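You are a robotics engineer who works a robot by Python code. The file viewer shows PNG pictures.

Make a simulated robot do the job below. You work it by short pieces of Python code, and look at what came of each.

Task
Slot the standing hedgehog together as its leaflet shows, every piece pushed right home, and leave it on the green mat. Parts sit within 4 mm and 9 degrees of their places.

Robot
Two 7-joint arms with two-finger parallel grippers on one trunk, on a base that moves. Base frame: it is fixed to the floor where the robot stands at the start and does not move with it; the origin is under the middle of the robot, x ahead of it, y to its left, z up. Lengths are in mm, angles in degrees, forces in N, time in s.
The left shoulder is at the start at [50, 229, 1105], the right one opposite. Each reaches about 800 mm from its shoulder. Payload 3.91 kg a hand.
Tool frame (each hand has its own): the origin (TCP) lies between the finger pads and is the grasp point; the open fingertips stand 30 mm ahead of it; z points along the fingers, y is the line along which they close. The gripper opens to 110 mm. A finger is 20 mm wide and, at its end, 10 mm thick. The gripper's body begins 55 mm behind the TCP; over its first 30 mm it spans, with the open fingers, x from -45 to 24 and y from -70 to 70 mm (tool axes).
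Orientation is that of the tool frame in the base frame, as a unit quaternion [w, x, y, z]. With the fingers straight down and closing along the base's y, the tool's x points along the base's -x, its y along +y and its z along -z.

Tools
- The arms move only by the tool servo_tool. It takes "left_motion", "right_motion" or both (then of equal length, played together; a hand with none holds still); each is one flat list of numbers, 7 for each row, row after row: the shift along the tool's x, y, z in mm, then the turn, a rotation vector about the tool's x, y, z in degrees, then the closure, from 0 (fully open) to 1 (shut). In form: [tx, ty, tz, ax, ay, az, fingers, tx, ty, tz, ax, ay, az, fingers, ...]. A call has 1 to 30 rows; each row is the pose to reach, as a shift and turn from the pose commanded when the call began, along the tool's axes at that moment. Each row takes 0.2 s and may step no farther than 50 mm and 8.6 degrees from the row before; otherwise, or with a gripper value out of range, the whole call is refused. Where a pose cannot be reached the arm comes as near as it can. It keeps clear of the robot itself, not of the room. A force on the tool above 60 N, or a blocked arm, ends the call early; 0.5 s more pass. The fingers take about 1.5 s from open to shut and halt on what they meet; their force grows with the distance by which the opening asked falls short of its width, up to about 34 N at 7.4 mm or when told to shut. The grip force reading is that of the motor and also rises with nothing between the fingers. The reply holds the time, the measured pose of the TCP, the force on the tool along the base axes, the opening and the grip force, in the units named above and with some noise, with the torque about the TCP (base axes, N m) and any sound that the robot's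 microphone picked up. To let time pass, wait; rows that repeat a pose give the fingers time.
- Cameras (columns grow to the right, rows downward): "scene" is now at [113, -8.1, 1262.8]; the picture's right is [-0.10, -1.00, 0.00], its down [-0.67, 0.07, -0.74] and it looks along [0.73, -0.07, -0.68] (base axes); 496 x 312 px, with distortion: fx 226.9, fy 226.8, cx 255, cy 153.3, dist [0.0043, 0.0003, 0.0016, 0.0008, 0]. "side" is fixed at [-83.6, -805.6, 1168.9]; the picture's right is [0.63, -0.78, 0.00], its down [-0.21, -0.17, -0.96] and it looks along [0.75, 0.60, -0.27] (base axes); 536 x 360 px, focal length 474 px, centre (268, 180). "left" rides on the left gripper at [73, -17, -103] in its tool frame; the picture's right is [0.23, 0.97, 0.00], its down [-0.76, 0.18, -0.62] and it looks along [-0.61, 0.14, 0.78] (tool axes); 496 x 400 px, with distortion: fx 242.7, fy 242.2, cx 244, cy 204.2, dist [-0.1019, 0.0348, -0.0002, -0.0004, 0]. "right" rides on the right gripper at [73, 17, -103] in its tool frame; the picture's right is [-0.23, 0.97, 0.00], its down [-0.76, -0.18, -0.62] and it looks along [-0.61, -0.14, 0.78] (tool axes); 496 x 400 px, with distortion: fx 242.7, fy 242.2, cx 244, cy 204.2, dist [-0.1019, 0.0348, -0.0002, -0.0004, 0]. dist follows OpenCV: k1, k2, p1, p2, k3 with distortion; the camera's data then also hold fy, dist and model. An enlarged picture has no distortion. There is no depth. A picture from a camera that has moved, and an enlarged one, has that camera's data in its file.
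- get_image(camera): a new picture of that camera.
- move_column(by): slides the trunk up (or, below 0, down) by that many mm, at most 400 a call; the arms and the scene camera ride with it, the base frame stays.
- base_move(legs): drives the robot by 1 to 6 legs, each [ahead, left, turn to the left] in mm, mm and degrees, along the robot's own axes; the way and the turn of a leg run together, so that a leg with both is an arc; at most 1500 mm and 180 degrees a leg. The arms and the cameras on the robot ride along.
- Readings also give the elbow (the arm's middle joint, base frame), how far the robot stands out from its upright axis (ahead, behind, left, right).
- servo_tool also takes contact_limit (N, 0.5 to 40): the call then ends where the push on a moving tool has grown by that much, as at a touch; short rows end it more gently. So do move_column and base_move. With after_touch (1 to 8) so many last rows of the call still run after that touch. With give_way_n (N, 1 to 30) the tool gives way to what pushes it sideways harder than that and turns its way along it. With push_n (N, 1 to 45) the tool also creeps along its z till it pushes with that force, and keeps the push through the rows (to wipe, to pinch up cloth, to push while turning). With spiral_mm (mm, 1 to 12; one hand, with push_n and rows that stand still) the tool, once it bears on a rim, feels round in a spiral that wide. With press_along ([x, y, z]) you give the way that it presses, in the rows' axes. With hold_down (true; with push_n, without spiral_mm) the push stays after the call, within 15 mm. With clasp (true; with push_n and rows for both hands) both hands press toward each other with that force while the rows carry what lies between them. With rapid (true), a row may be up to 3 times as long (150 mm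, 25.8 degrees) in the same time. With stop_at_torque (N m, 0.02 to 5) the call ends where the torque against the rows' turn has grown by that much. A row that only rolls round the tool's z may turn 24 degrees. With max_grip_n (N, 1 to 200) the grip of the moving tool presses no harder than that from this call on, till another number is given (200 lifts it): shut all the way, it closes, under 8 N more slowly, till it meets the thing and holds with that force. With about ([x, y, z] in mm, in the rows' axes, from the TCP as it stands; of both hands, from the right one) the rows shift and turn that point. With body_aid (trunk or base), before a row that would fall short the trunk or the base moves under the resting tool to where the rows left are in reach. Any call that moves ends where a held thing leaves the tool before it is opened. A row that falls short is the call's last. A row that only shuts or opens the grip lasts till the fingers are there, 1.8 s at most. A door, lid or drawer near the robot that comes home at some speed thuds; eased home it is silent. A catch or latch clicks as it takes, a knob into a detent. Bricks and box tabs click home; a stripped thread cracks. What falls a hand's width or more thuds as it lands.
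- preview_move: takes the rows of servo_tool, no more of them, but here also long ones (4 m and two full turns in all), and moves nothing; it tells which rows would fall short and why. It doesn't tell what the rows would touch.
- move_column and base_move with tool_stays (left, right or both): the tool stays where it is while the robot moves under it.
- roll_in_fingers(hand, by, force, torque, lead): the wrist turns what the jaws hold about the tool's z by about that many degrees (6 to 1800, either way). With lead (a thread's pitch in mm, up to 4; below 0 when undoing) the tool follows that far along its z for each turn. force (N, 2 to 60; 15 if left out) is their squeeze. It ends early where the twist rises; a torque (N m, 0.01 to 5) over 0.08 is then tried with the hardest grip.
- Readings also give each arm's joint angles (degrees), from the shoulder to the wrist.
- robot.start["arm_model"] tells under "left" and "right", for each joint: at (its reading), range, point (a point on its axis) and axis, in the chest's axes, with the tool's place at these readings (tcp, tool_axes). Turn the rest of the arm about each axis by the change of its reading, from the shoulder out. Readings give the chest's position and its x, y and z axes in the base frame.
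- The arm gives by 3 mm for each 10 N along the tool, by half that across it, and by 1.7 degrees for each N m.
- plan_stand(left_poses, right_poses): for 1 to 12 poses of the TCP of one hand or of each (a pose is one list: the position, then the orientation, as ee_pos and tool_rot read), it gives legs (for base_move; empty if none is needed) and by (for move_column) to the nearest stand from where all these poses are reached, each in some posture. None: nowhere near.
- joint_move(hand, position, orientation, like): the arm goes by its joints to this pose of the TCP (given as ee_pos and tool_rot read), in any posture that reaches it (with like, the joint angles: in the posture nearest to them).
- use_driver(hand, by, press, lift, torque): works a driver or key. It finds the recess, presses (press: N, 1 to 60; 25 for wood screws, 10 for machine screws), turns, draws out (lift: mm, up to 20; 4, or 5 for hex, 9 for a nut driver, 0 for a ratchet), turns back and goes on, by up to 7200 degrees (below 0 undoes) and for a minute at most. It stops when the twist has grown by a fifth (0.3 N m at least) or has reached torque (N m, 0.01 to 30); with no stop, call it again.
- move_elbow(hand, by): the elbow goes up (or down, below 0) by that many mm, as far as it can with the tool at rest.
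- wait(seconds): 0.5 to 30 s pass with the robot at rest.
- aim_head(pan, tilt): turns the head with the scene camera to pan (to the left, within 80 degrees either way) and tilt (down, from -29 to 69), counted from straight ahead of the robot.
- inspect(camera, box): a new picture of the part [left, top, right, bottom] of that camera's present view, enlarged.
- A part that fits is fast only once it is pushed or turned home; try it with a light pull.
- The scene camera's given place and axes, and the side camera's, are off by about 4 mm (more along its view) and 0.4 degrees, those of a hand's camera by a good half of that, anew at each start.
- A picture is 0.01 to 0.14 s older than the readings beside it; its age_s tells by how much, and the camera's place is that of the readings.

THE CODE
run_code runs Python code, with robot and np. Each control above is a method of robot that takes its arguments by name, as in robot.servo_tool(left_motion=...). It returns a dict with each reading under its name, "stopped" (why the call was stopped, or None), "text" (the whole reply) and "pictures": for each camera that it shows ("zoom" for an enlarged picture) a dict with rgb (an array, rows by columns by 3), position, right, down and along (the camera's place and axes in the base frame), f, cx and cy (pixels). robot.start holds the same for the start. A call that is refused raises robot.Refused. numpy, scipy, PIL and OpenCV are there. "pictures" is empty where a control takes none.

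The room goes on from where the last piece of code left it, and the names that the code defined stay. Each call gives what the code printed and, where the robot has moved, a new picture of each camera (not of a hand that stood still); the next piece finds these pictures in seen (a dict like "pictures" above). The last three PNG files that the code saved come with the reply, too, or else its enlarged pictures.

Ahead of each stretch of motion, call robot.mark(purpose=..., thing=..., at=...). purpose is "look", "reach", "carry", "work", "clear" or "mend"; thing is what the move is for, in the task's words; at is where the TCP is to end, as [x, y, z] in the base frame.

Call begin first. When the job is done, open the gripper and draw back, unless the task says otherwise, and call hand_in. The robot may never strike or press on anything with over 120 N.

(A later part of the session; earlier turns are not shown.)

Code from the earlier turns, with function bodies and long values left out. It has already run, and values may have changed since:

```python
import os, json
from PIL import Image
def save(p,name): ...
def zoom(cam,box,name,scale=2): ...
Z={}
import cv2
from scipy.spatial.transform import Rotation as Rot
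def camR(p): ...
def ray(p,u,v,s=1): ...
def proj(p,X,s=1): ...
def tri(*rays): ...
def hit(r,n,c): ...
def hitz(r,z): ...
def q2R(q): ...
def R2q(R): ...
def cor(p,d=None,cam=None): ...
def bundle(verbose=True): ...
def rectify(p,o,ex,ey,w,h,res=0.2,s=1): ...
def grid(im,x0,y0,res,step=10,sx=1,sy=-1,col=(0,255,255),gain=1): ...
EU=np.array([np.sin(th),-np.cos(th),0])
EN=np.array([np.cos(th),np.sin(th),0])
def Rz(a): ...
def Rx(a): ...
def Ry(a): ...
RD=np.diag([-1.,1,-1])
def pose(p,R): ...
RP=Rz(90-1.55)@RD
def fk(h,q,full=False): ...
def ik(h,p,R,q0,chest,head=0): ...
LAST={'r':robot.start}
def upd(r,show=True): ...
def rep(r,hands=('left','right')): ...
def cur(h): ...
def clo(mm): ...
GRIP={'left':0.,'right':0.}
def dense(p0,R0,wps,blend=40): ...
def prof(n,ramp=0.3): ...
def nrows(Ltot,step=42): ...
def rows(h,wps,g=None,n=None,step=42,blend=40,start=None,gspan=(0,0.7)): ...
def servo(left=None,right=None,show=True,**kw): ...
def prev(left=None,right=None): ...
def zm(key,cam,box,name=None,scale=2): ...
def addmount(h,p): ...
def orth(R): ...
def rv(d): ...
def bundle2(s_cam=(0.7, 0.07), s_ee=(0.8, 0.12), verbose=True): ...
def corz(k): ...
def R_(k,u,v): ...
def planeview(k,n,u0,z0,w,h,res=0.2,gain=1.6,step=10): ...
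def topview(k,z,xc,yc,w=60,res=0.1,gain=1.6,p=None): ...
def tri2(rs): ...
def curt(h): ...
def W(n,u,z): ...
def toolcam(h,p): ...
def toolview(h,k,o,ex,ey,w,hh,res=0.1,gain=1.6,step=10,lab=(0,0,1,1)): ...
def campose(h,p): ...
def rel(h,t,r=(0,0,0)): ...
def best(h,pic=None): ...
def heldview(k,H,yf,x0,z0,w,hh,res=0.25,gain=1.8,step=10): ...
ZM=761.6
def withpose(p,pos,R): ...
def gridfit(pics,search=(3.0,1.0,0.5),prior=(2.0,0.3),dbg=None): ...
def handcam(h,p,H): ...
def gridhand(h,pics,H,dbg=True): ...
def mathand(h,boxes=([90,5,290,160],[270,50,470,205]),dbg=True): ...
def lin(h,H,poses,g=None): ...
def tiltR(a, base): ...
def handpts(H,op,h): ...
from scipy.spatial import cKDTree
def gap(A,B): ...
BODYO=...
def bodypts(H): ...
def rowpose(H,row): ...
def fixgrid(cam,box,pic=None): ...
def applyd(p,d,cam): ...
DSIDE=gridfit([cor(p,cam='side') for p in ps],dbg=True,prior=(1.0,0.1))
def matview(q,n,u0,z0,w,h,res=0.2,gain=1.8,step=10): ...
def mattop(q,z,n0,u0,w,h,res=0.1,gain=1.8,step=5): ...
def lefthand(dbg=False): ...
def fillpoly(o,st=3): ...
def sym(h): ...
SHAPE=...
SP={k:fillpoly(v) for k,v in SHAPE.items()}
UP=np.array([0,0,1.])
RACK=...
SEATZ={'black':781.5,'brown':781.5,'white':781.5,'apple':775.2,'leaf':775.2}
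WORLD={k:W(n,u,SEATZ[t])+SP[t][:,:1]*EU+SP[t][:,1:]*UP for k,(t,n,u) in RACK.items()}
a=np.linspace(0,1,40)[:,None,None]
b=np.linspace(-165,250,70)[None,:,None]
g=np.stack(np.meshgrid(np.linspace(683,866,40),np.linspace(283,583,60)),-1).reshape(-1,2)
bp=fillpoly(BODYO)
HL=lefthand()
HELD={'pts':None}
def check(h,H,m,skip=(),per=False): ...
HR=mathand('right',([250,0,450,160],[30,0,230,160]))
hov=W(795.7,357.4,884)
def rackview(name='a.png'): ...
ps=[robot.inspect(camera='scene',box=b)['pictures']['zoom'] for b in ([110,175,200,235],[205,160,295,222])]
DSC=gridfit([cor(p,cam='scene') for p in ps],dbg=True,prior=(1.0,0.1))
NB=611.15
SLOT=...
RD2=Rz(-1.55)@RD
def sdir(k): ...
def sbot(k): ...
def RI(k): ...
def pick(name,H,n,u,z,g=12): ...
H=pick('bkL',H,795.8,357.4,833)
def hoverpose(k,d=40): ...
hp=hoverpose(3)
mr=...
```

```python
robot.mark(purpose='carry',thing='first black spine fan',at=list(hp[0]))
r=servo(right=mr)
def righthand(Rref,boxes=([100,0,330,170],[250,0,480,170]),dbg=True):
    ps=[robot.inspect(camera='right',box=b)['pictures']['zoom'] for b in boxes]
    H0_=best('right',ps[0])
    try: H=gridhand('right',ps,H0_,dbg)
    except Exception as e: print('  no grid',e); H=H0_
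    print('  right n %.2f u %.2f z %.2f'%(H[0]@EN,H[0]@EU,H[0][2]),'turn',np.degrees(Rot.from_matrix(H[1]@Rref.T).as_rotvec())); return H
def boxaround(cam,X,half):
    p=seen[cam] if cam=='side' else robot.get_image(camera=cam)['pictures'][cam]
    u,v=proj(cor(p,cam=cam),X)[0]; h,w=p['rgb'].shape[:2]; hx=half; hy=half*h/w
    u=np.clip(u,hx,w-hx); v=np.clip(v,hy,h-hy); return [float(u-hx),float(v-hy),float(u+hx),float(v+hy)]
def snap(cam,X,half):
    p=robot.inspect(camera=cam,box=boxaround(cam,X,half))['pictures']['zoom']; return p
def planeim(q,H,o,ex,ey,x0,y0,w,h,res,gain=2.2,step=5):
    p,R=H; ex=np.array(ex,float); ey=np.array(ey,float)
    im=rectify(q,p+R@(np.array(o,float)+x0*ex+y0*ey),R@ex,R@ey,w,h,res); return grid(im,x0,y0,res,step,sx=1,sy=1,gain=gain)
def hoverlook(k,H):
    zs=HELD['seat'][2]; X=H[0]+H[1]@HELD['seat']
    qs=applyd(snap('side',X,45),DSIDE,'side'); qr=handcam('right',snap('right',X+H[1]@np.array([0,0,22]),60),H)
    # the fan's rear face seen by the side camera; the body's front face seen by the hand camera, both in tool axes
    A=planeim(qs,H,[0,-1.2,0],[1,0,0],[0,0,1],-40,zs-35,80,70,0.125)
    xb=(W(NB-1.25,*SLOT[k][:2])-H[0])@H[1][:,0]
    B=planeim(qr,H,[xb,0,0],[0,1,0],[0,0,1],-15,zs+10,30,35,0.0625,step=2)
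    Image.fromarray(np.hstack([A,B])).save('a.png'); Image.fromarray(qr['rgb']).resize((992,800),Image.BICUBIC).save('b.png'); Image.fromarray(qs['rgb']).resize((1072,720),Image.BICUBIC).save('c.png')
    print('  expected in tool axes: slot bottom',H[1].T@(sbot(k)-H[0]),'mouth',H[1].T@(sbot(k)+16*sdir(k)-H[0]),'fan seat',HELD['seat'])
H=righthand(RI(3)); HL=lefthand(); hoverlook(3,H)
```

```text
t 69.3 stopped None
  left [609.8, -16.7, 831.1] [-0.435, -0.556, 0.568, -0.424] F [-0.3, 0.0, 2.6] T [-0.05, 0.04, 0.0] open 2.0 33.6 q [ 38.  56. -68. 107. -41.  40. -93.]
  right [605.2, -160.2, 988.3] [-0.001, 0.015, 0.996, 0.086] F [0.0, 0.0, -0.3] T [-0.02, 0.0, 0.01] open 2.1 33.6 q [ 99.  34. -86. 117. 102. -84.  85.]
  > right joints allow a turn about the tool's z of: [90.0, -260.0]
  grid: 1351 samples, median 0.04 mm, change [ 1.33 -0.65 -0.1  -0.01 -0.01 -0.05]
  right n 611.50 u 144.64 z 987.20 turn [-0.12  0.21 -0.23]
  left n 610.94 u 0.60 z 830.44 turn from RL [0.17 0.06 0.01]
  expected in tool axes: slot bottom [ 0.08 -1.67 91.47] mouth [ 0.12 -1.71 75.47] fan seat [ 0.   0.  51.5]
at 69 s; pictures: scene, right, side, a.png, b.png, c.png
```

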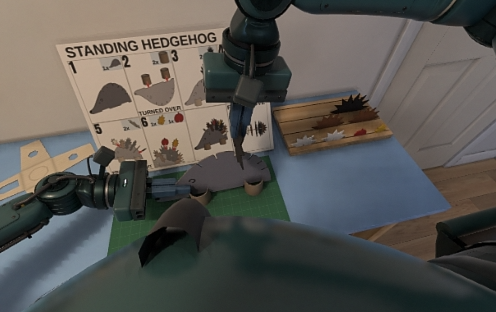

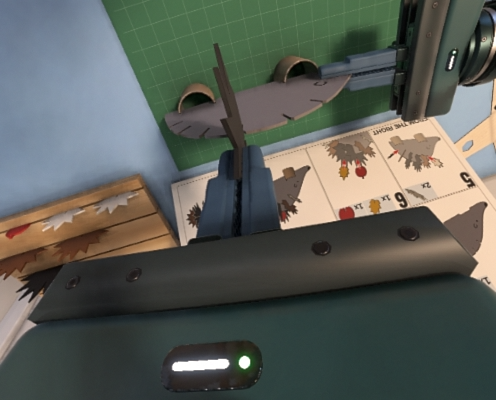

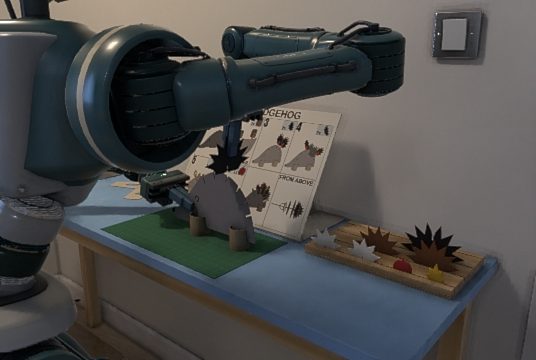

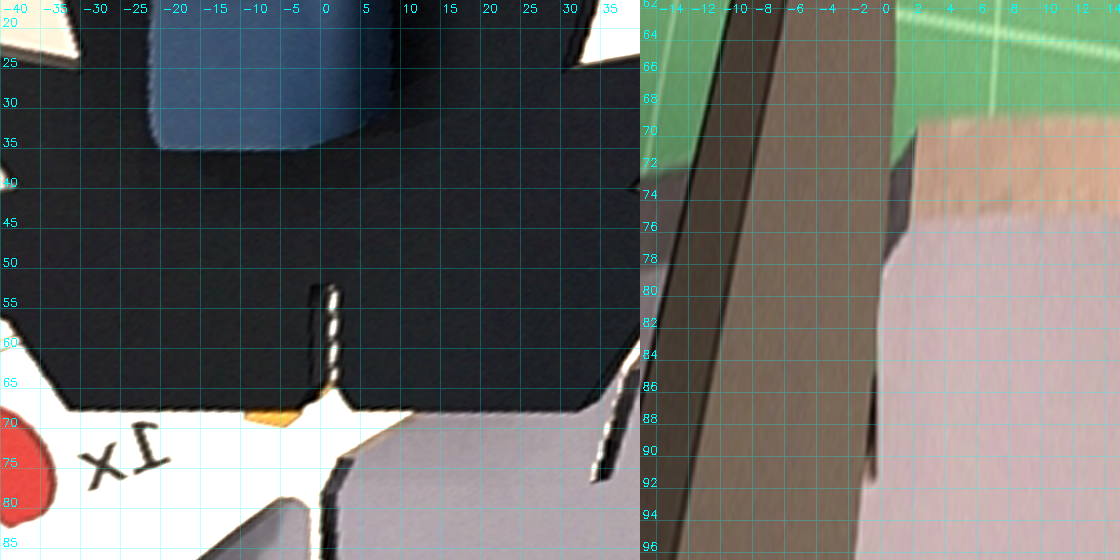

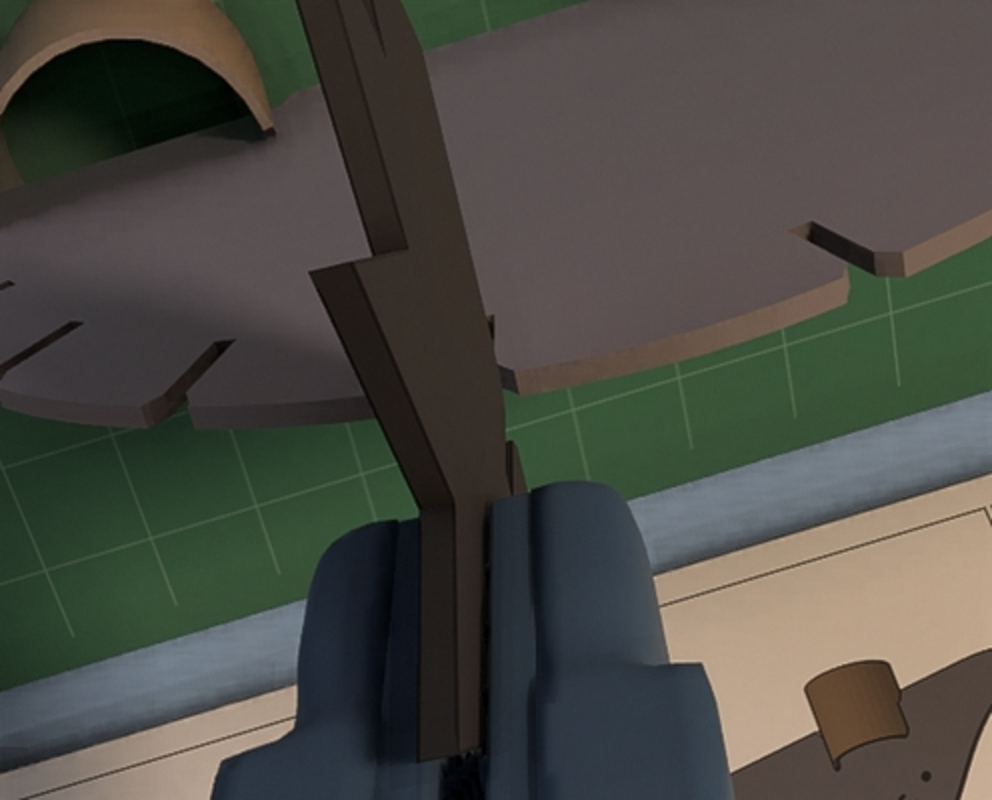

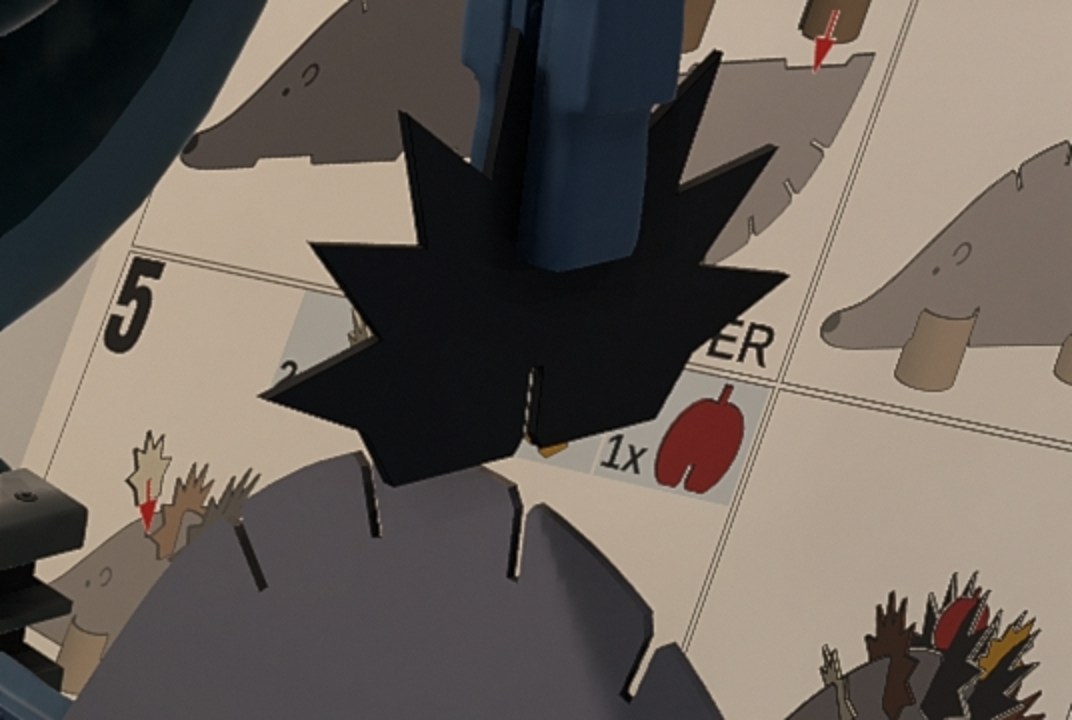

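```python
def insert(k,H,ds=(36,31,26,21,15,9,3,-1,-4),limit=7,R=None,bot=None,dirn=None):
    R=RI(k) if R is None else R; bot=sbot(k) if bot is None else bot; dirn=sdir(k) if dirn is None else dirn
    m=lin('right',H,[(bot+d*dirn-R@HELD['seat'],R) for d in ds])
    r=servo(right=m,contact_limit=limit); return state(k,R,bot,dirn)
def state(k,R=None,bot=None,dirn=None):
    R=RI(k) if R is None else R; bot=sbot(k) if bot is None else bot
    H=righthand(R); e=R.T@(H[0]+H[1]@HELD['seat']-bot); print('  seat error (tool axes)',e,'force (tool axes)',R.T@np.array(LAST['r']['right_contact_force'])); return H
HELD['seat']=np.array([0.4,0,52.1])
robot.mark(purpose='work',thing='first black spine fan into the third slot',at=list(hoverpose(3,0)[0]))
H=insert(3,H)
def look(X,half=40):
    Image.fromarray(snap('side',X,half)['rgb']).resize((1072,720),Image.BICUBIC).save('a.png'); Image.fromarray(snap('right',X,70)['rgb']).resize((992,800),Image.BICUBIC).save('b.png')
look(sbot(3))
```

```text
t 72.0 stopped stopped in row 9 (right hand): the force on the tool changed by as much as was asked; the commanded pose now lies on the row's line, as far along as the tool got
  left [609.8, -16.9, 831.1] [-0.434, -0.556, 0.568, -0.424] F [-0.1, -0.2, 0.7] T [-0.02, -0.02, 0.03] open 2.0 33.5 q [ 38.  56. -68. 108. -41.  40. -92.]
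  right [608.7, -155.8, 946.8] [0.003, 0.015, 0.996, 0.088] F [0.3, -0.4, 0.7] T [0.02, 0.0, -0.02] open 2.1 34.1 q [ 95.  34. -89. 118.  96. -81.  86.]
  > right joints allow a turn about the tool's z of: [120.0, -250.0]
  > stopped in row 9 (right hand): the force on the tool changed by as much as was asked; the commanded pose now lies on the row's line, as far along as the tool got
  grid: 1129 samples, median 0.03 mm, change [ 0.14 -0.18  0.21 -0.01  0.07 -0.11]
  right n 611.92 u 139.88 z 947.49 turn [ 0.1  -0.19 -0.16]
  seat error (tool axes) [-0.56 -0.24  0.57] force (tool axes) [-0.31 -0.26 -0.76]
at 72 s; pictures: scene, right, side, a.png, b.png
```

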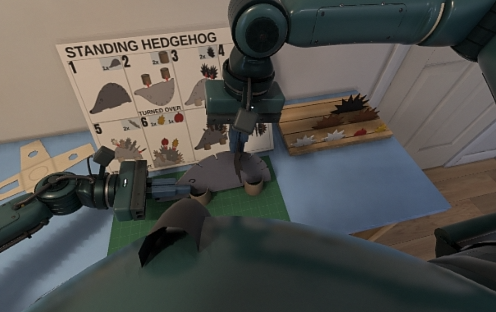

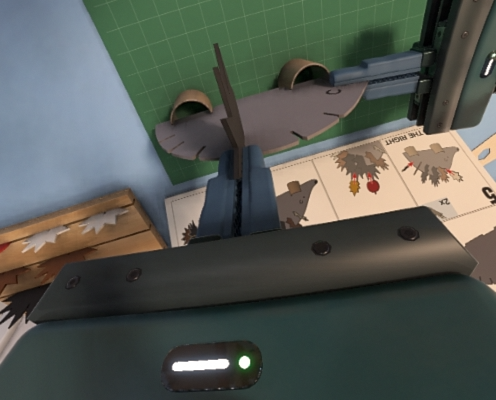

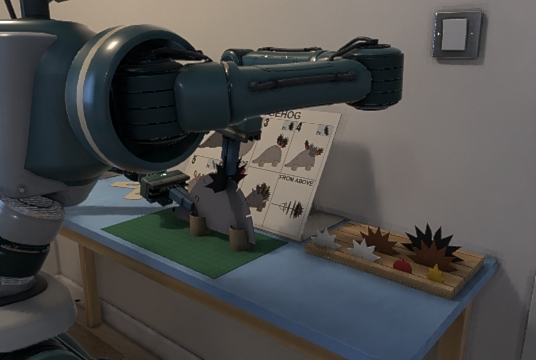

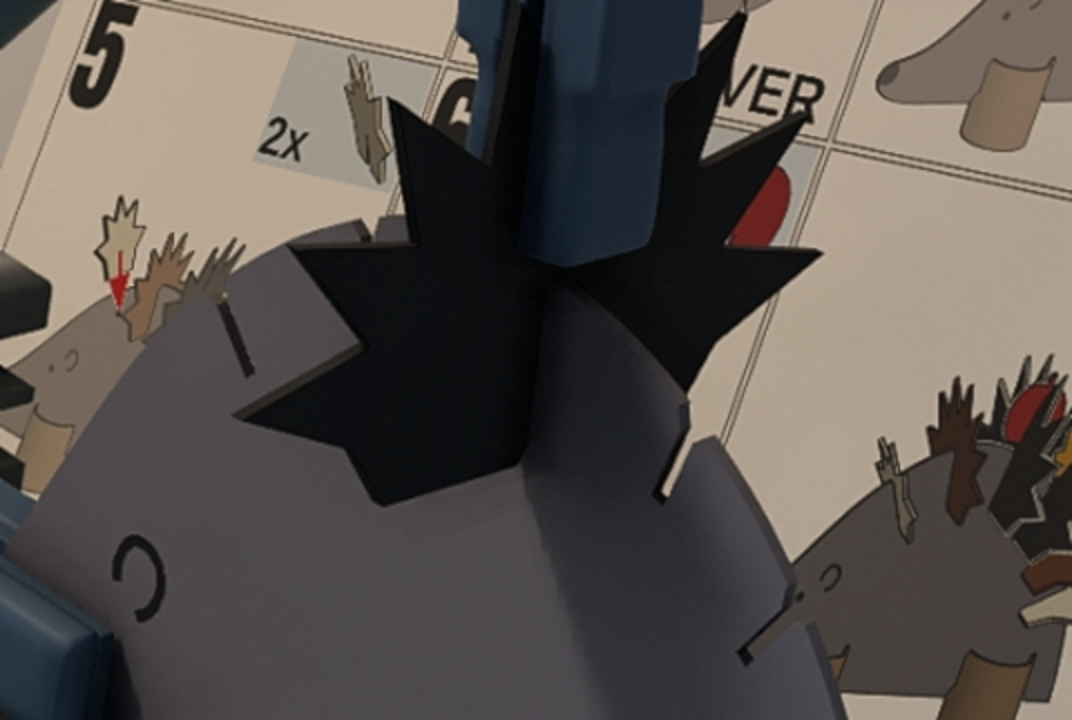

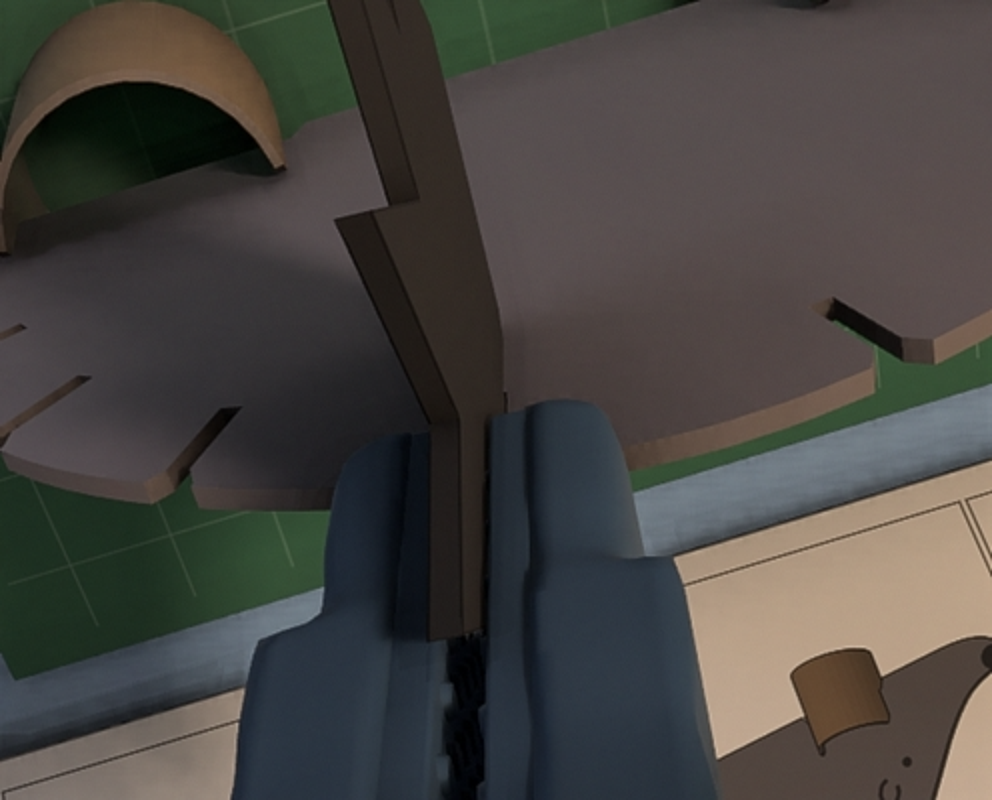

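```python
r=servo(right=[[0,0,z,0,0,0,1] for z in (3,6,8.5,8.5)]); H=state(3)
r=servo(right=[[0,0,z,0,0,0,1] for z in (-5,-8.5,-10,-11)]); H=state(3)
look(sbot(3),30)
```

```text
t 72.8 stopped None
  left [609.8, -16.8, 831.1] [-0.434, -0.556, 0.568, -0.424] F [2.1, 0.4, 0.8] T [-0.01, 0.07, 0.01] open 2.0 34.3 q [ 38.  56. -68. 107. -41.  40. -92.]
  right [608.7, -155.7, 946.7] [0.004, 0.015, 0.996, 0.088] F [-1.8, -5.3, 19.2] T [-0.08, 0.15, 0.03] open 2.1 33.8 q [ 95.  34. -89. 118.  96. -81.  86.]
  > right joints allow a turn about the tool's z of: [80.0, -250.0]
  grid: 1126 samples, median 0.03 mm, change [ 0.13 -0.24  0.22  0.    0.07 -0.09]
  right n 611.90 u 139.78 z 947.41 turn [ 0.13 -0.3  -0.11]
  seat error (tool axes) [-0.63 -0.13  0.66] force (tool axes) [  1.66  -1.93 -19.84]
t 73.8 stopped None
  left [609.7, -16.7, 831.3] [-0.435, -0.556, 0.568, -0.423] F [0.8, 0.0, -0.2] T [-0.08, -0.02, -0.01] open 2.0 34.1 q [ 39.  56. -68. 108. -41.  40. -92.]
  right [607.0, -155.9, 948.8] [0.003, 0.015, 0.996, 0.088] F [-0.4, 0.6, 0.0] T [-0.06, -0.01, -0.02] open 2.1 34.5 q [ 95.  34. -89. 118.  96. -81.  86.]
  > right joints allow a turn about the tool's z of: [120.0, -250.0]
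  grid: 1133 samples, median 0.03 mm, change [ 1.23  0.12  0.35 -0.02  0.03 -0.03]
  right n 611.73 u 139.84 z 949.90 turn [ 0.11 -0.2  -0.16]
  seat error (tool axes) [-0.38  0.22 -1.8 ] force (tool axes) [0.42 0.58 0.1 ]
at 74 s; pictures: scene, side, a.png, b.png
```

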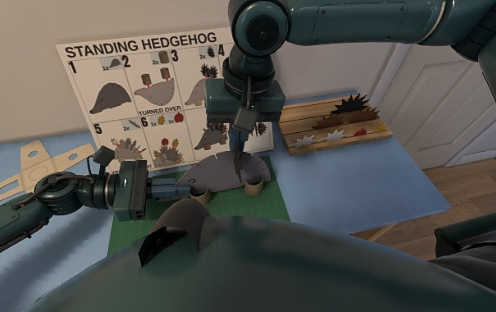

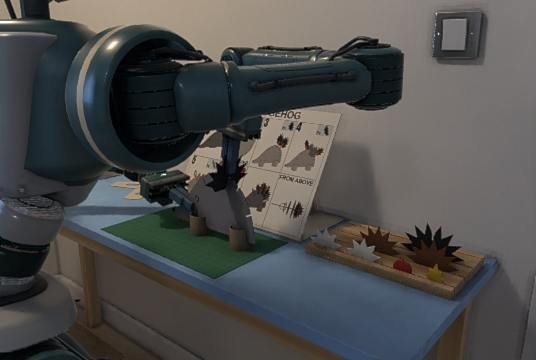

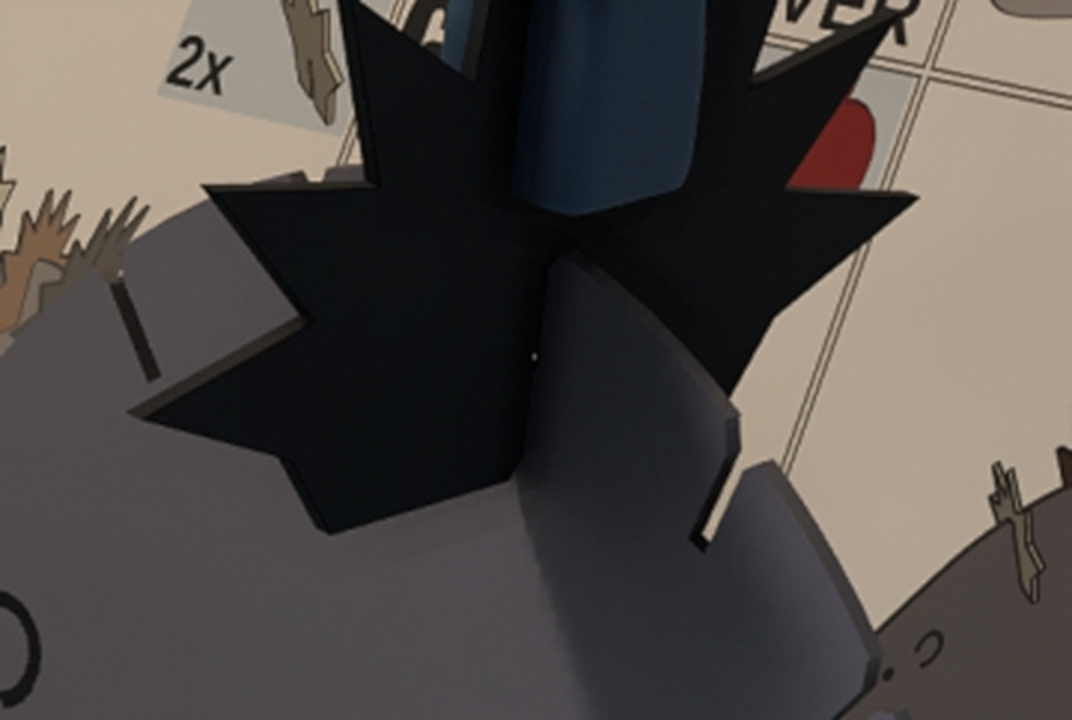

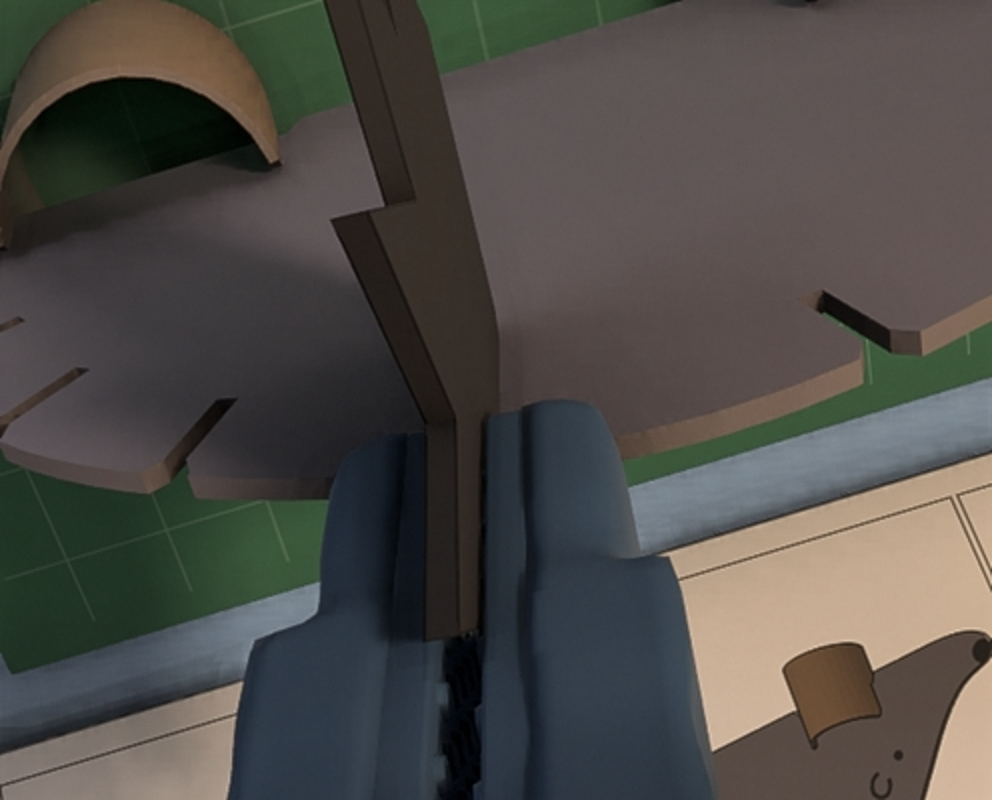

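```python
r=servo(right=[[0,0,z,0,0,0,1] for z in (2,4,6,7.5)],contact_limit=7,show=False); H=state(3)
def release(k,H,g=14):
    WORLD['in_'+HELD['name']]=H[0]+HELD['pts']@H[1].T; HELD['pts']=None
    r=servo(right=[[0,0,0,0,0,0,clo(g)]],show=False)
def torack(name,H,out,zhov,via=None,g=20,step=44):
    t,n,u=RACK[name]; hov=W(n,u,zhov); p1=H[0]-out*H[1][:,2]
    wps=[(p1,H[1])]+(via or [])+[(hov+[0,0,30],RP),(hov,RP)]
    m=rows('right',wps,start=H,blend=[22]+[60]*len(via or [])+[28],step=step,g=clo(g),gspan=(0.5,0.9)); check('right',H,m); prev(right=m); return m
robot.mark(purpose='clear',thing='first black spine fan',at=list(H[0]-70*H[1][:,2]))
release(3,H)
H=righthand(RI(3))
mr=torack('bkR',H,70,884)
```

```text
grid: 1126 samples, median 0.03 mm, change [ 1.24  0.54 -0.08 -0.01 -0.   -0.06]
  right n 611.93 u 139.80 z 947.50 turn [ 0.12 -0.19 -0.16]
  seat error (tool axes) [-0.57 -0.14  0.57] force (tool axes) [ 0.2  -0.02  0.1 ]
  grid: 1125 samples, median 0.03 mm, change [ 1.24  0.52 -0.08 -0.01 -0.   -0.06]
  right n 611.91 u 139.82 z 947.49 turn [ 0.12 -0.18 -0.16]
  rows 20 gaps {'bkR': (14.4, 20), 'brR': (37.2, 20), 'body': (8.0, 1), 'in_bkL': (7.0, 2), 'wall': 56.3, 'table': 92.4}
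every row is in reach
at 76 s; pictures: scene, right, side, 241_zoom.png, 243_zoom.png, 244_zoom.png
```

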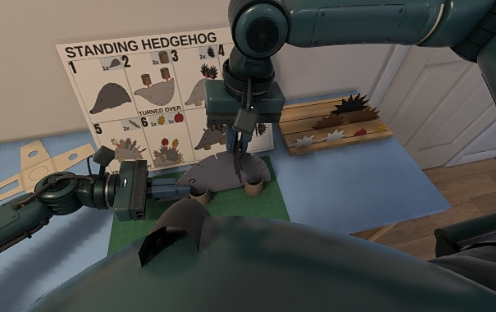

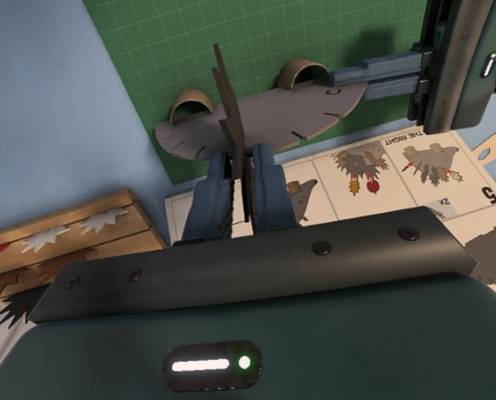

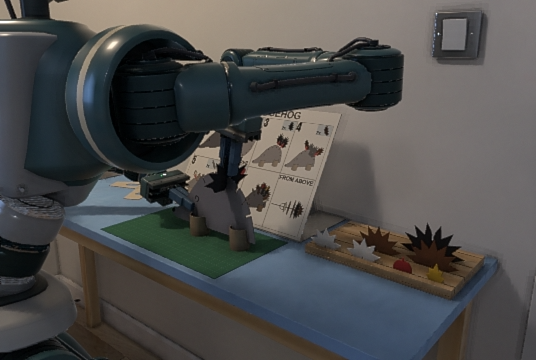

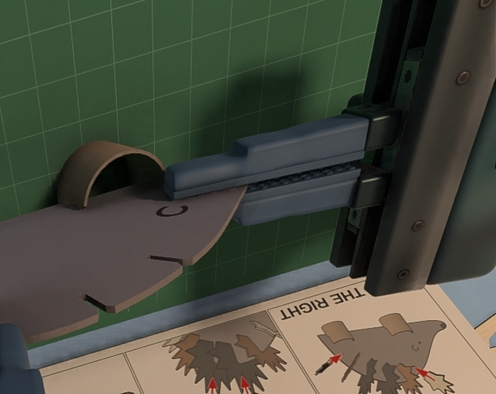

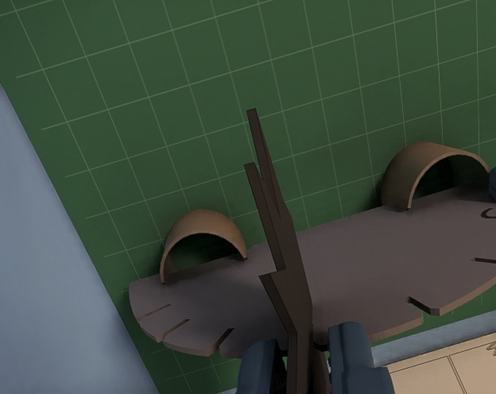

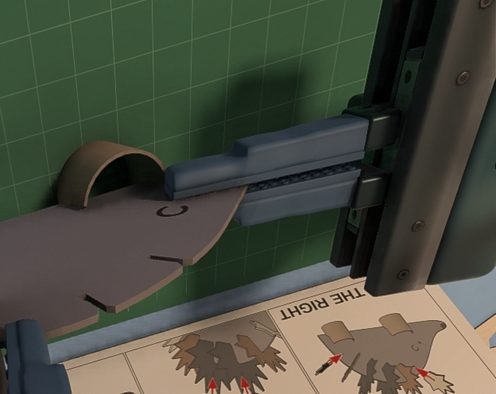

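```python
zm('t1','right',[185,110,305,240],'a.png'); zm('t2','side',[195,140,265,215],'b.png'); rep(LAST['r'])
```

```text
t 75.7 stopped None
  left [609.9, -16.8, 831.2] [-0.435, -0.556, 0.568, -0.424] F [-0.3, -0.8, 0.4] T [0.0, -0.04, -0.04] open 2.0 34.4 q [ 39.  56. -68. 108. -41.  40. -92.]
  right [606.9, -156.3, 947.3] [0.003, 0.015, 0.996, 0.088] F [-1.0, -0.2, 0.6] T [0.03, -0.01, -0.02] open 14.1 0.0 q [ 95.  34. -89. 118.  96. -81.  86.]
  > left_mean force: [-0.02, 0.01, 0.18]
  > right_mean force: [0.22, -0.16, 0.25]
  > right joints allow a turn about the tool's z of: [120.0, -250.0]
at 76 s; pictures: a.png, b.png
```

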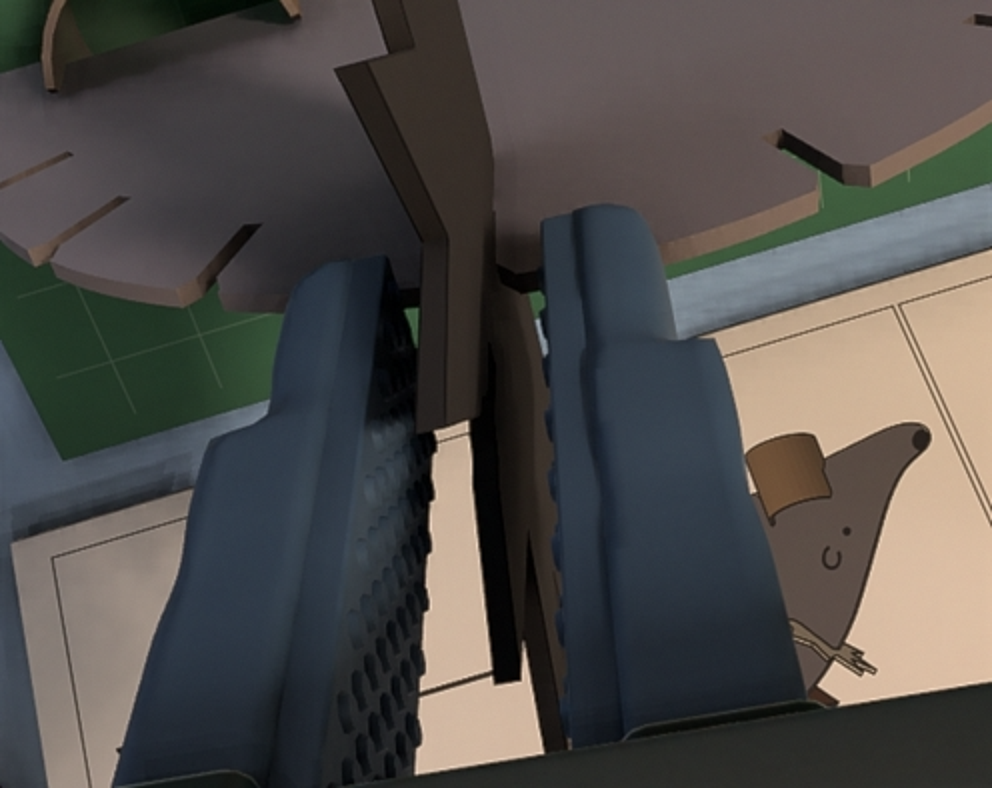

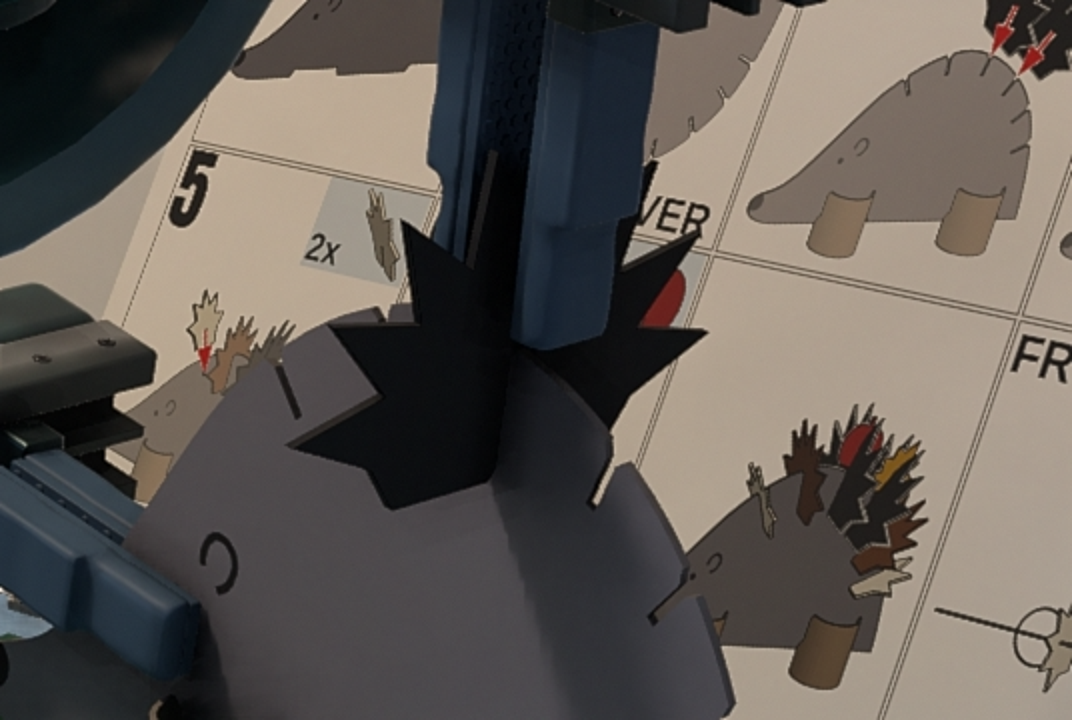

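```python
robot.mark(purpose='reach',thing='second black spine fan',at=list(W(795.7,502.6,833)))
r=servo(right=mr); H=rackview()
Image.fromarray(snap('side',sbot(3),45)['rgb']).resize((1072,720),Image.BICUBIC).save('b.png')
```

```text
t 80.3 stopped None
  left [609.9, -16.8, 831.1] [-0.435, -0.556, 0.568, -0.424] F [-0.5, -0.4, 1.0] T [0.03, 0.01, 0.01] open 2.0 34.2 q [ 38.  56. -68. 107. -41.  40. -92.]
  right [783.0, -522.8, 885.2] [0.001, -0.698, 0.716, 0.0] F [0.2, 0.1, -0.1] T [0.03, -0.01, -0.01] open 19.5 0.1 q [ 85.  54. -88.  67.  88. -88. -76.]
  > right joints allow a turn about the tool's z of: [240.0, -90.0]
  hand n 797.42 u 502.82 z 884.73 [-0.03 -0.04  0.09]
at 80 s; pictures: scene, right, side, a.png, b.png
```

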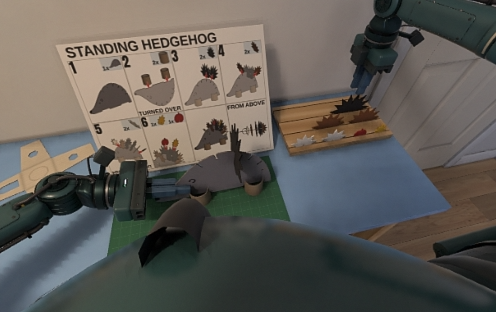

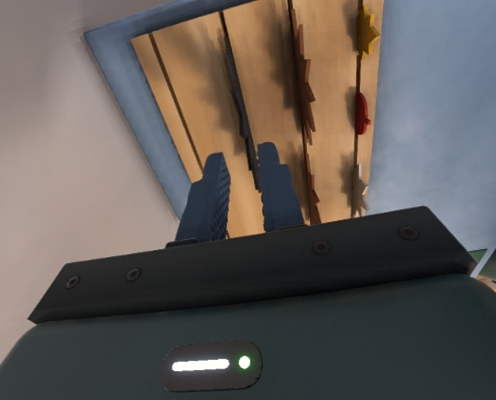

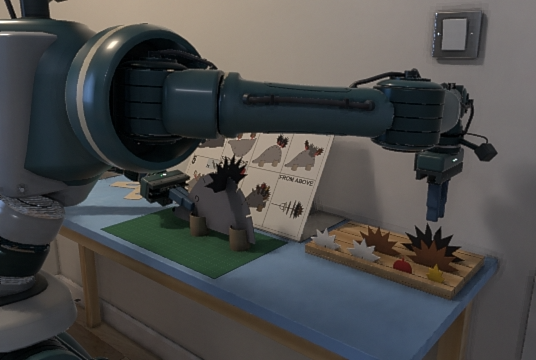

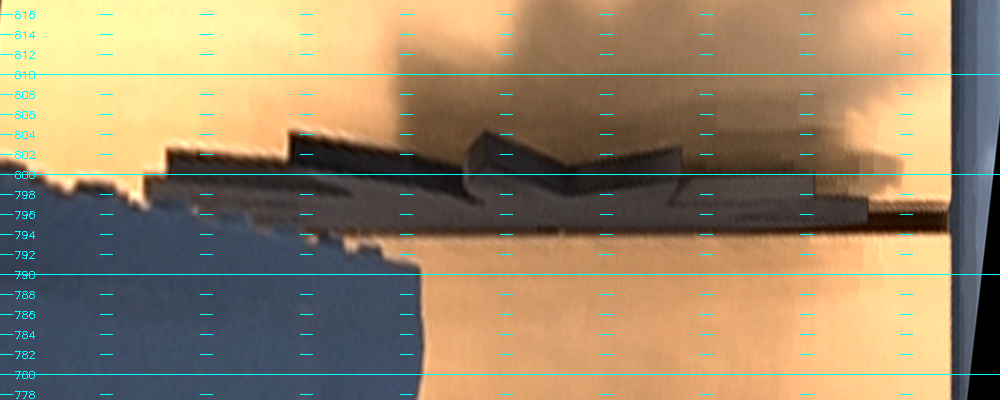

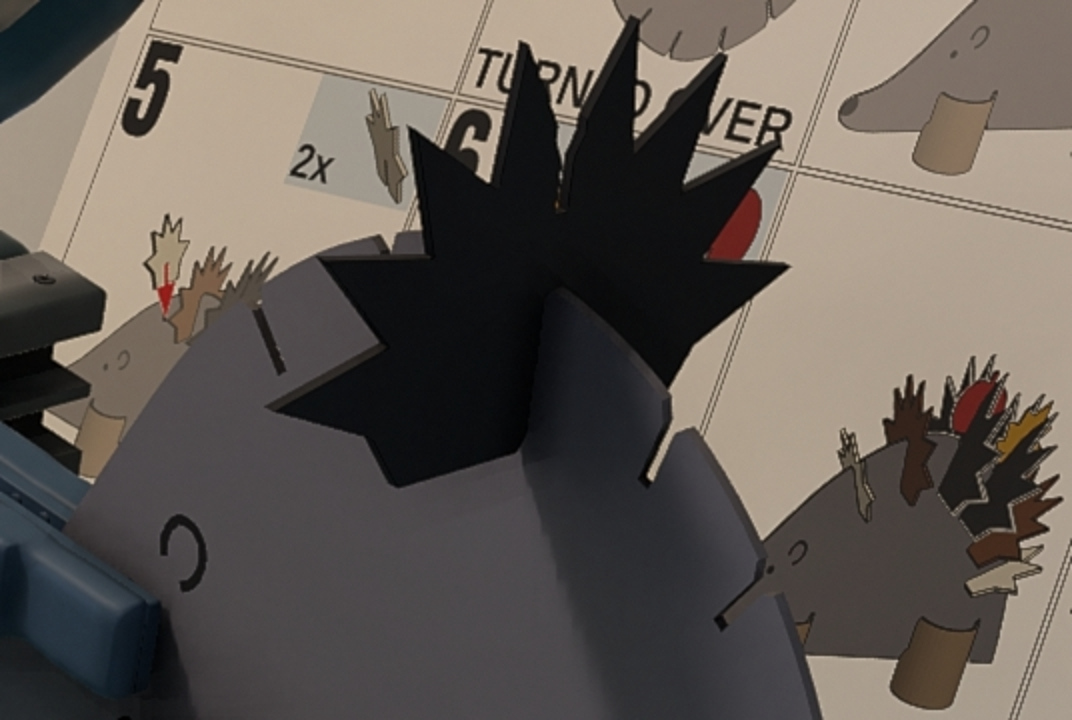

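```python
H=pick('bkR',H,795.6,502.6,833)
def toslot(k,H,lift=95,via=None,hp=None,back=25,step=44,dirn=None):
    hp=hp or hoverpose(k); dirn=sdir(k) if dirn is None else dirn
    wps=[(H[0]+[0,0,lift],RP)]+(via or [])+[(hp[0]+back*dirn,hp[1]),hp]
    m=rows('right',wps,start=H,blend=[35]+[60]*len(via or [])+[20],step=step); check('right',H,m); prev(right=m); return m,hp
mr,hp=toslot(4,H)
r0=LAST['r']
```

```text
rows 4 gaps {'brL': (46.8, 4), 'brR': (25.9, 4), 'rack': (25.7, 4), 'wall': 54.8, 'table': 41.4}
t 82.3 stopped None
  right [781.1, -521.7, 831.4] [0.001, -0.698, 0.716, -0.001] F [0.3, 0.3, -0.4] T [-0.01, -0.05, 0.03] open 2.2 34.2 q [ 80.  54. -88.  66.  87. -82. -76.]
  > left_mean force: [0.13, 0.07, 0.04]
  > right_mean force: [0.3, -0.29, 0.33]
  > right joints allow a turn about the tool's z of: [240.0, -90.0]
  gripped at n 794.63 u 501.75 z 832.58
  rows 21 gaps {'brL': (43.1, 8), 'brR': (29.9, 1), 'rack': (0.9, 1), 'body': (8.4, 21), 'in_bkL': (36.9, 21), 'wall': 57.4, 'table': 5.1}
every row is in reach
at 82 s; pictures: scene, right, side
```

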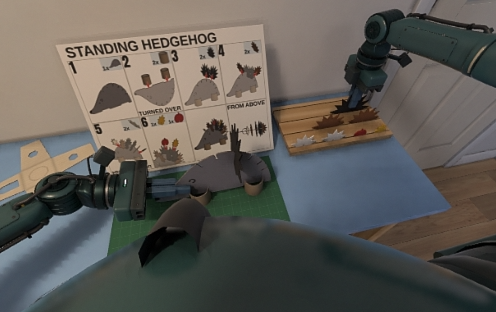

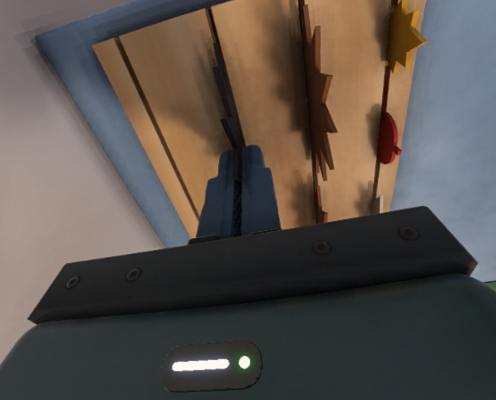

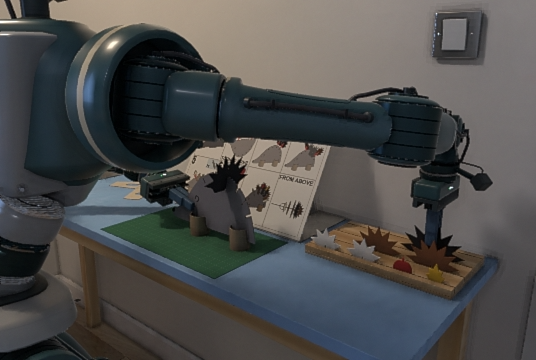

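```python
robot.mark(purpose='carry',thing='second black spine fan',at=list(hp[0]))
r=servo(right=mr); H=righthand(RI(4)); HL=lefthand(); hoverlook(4,H); os.remove('b.png')
```

```text
t 86.9 stopped None
  left [609.8, -16.8, 831.1] [-0.435, -0.556, 0.568, -0.424] F [-0.9, 0.0, 0.3] T [0.0, 0.02, 0.02] open 2.0 34.3 q [ 39.  56. -69. 107. -41.  40. -93.]
  right [606.0, -218.5, 959.9] [0.005, 0.013, 0.967, 0.253] F [-0.5, 0.6, 0.2] T [-0.01, 0.0, -0.02] open 2.4 33.0 q [ 89.  58. -84. 126. 103. -67.  68.]
  > right joints allow a turn about the tool's z of: [100.0, -240.0]
  grid: 1328 samples, median 0.04 mm, change [ 1.05  0.55  0.68  0.    0.05 -0.14]
  right n 611.61 u 201.90 z 959.87 turn [ 0.03 -0.08 -0.15]
  left n 610.93 u 0.69 z 830.51 turn from RL [ 0.23  0.1  -0.02]
  expected in tool axes: slot bottom [ 0.69 -0.03 90.9 ] mouth [ 0.65 -0.02 74.9 ] fan seat [ 0.   0.  51.5]
at 87 s; pictures: scene, right, side, a.png, c.png
```

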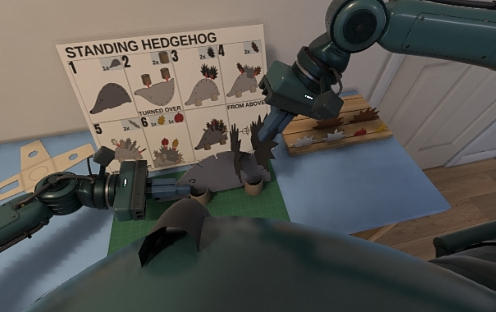

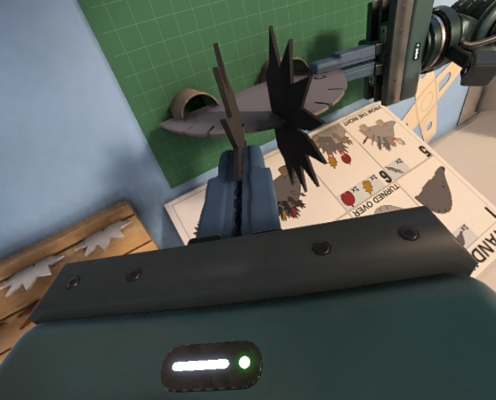

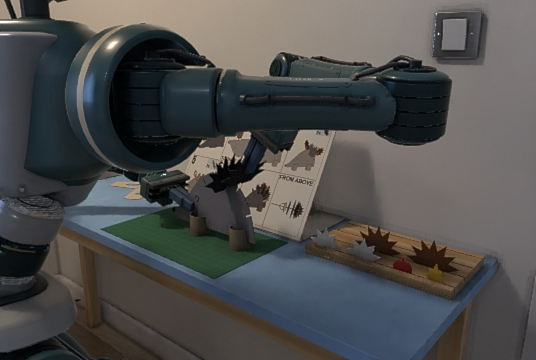

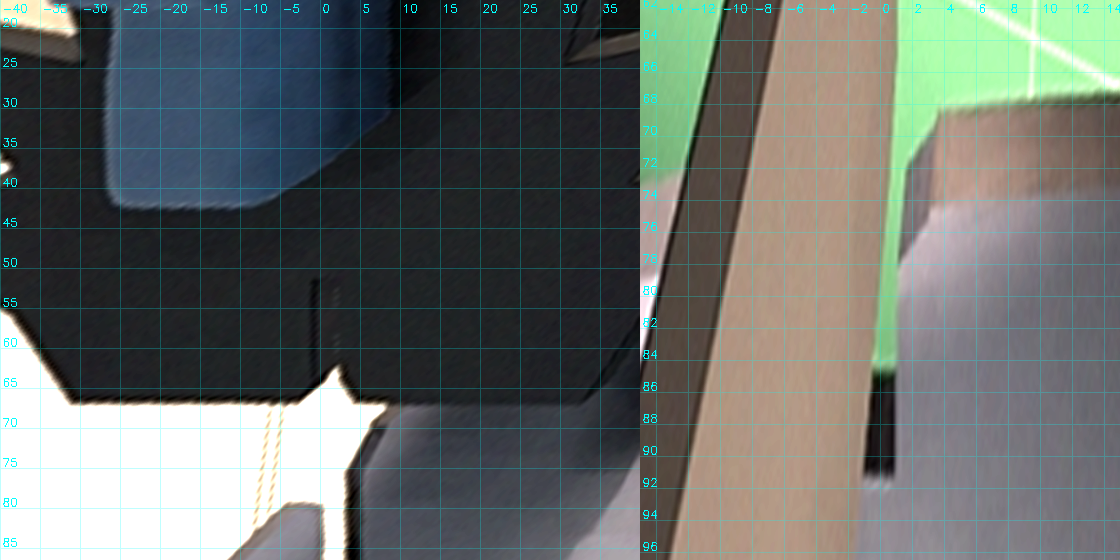

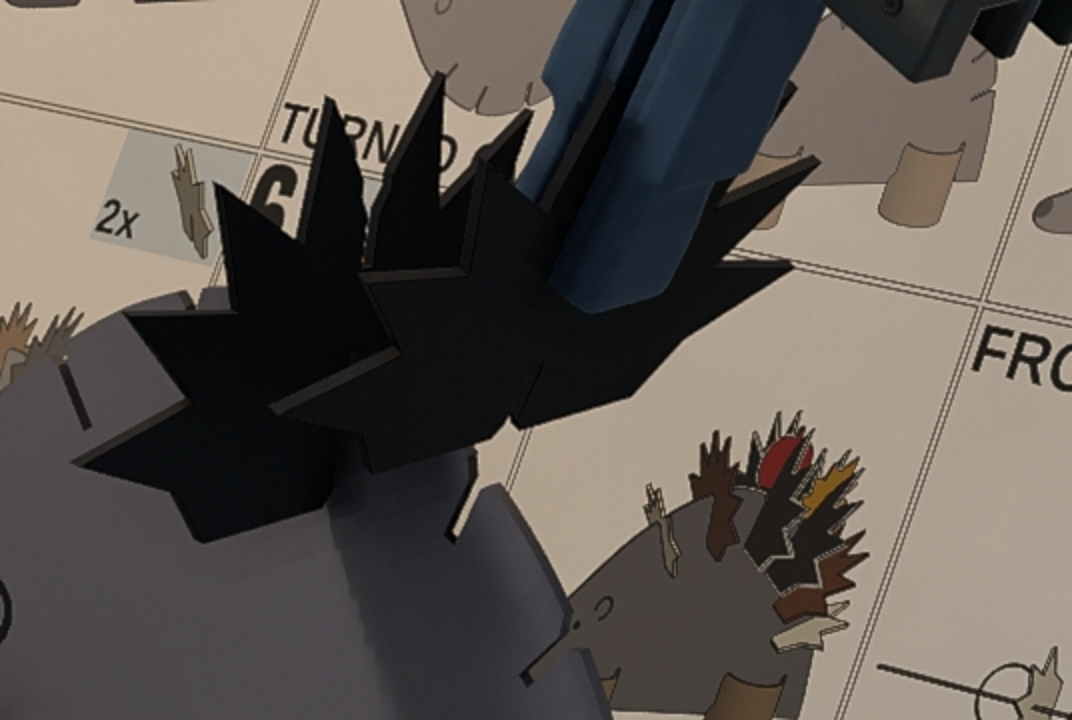

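```python
HELD['seat']=np.array([0.8,0.35,51.0])
robot.mark(purpose='work',thing='second black spine fan into the fourth slot',at=list(hoverpose(4,0)[0]))
H=insert(4,H,ds=(36,31,26,21,15,9,3,-1,-4,-6.5),limit=9)
Image.fromarray(snap('side',sbot(4),40)['rgb']).resize((1072,720),Image.BICUBIC).save('a.png')
```

```text
t 89.8 stopped stopped in row 10 (right hand): the force on the tool changed by as much as was asked; the commanded pose now lies on the row's line, as far along as the tool got
  left [609.6, -16.4, 830.3] [-0.434, -0.556, 0.567, -0.424] F [0.3, 0.1, 0.4] T [-0.01, 0.03, 0.02] open 2.0 34.6 q [ 38.  56. -69. 107. -40.  40. -93.]
  right [606.5, -198.8, 924.9] [0.005, 0.013, 0.967, 0.253] F [-0.3, -1.2, 1.1] T [0.02, 0.01, 0.0] open 2.4 34.2 q [ 85.  54. -88. 125.  96. -62.  71.]
  > right joints allow a turn about the tool's z of: [100.0, -240.0]
  > stopped in row 10 (right hand): the force on the tool changed by as much as was asked; the commanded pose now lies on the row's line, as far along as the tool got
  grid: 1180 samples, median 0.04 mm, change [ 0.86 -0.24 -0.39 -0.02  0.08 -0.03]
  right n 612.33 u 182.17 z 924.40 turn [ 0.05 -0.04 -0.12]
  seat error (tool axes) [-0.46  0.23  0.68] force (tool axes) [ 0.27 -0.51 -1.55]
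at 90 s; pictures: scene, right, side, a.png
```

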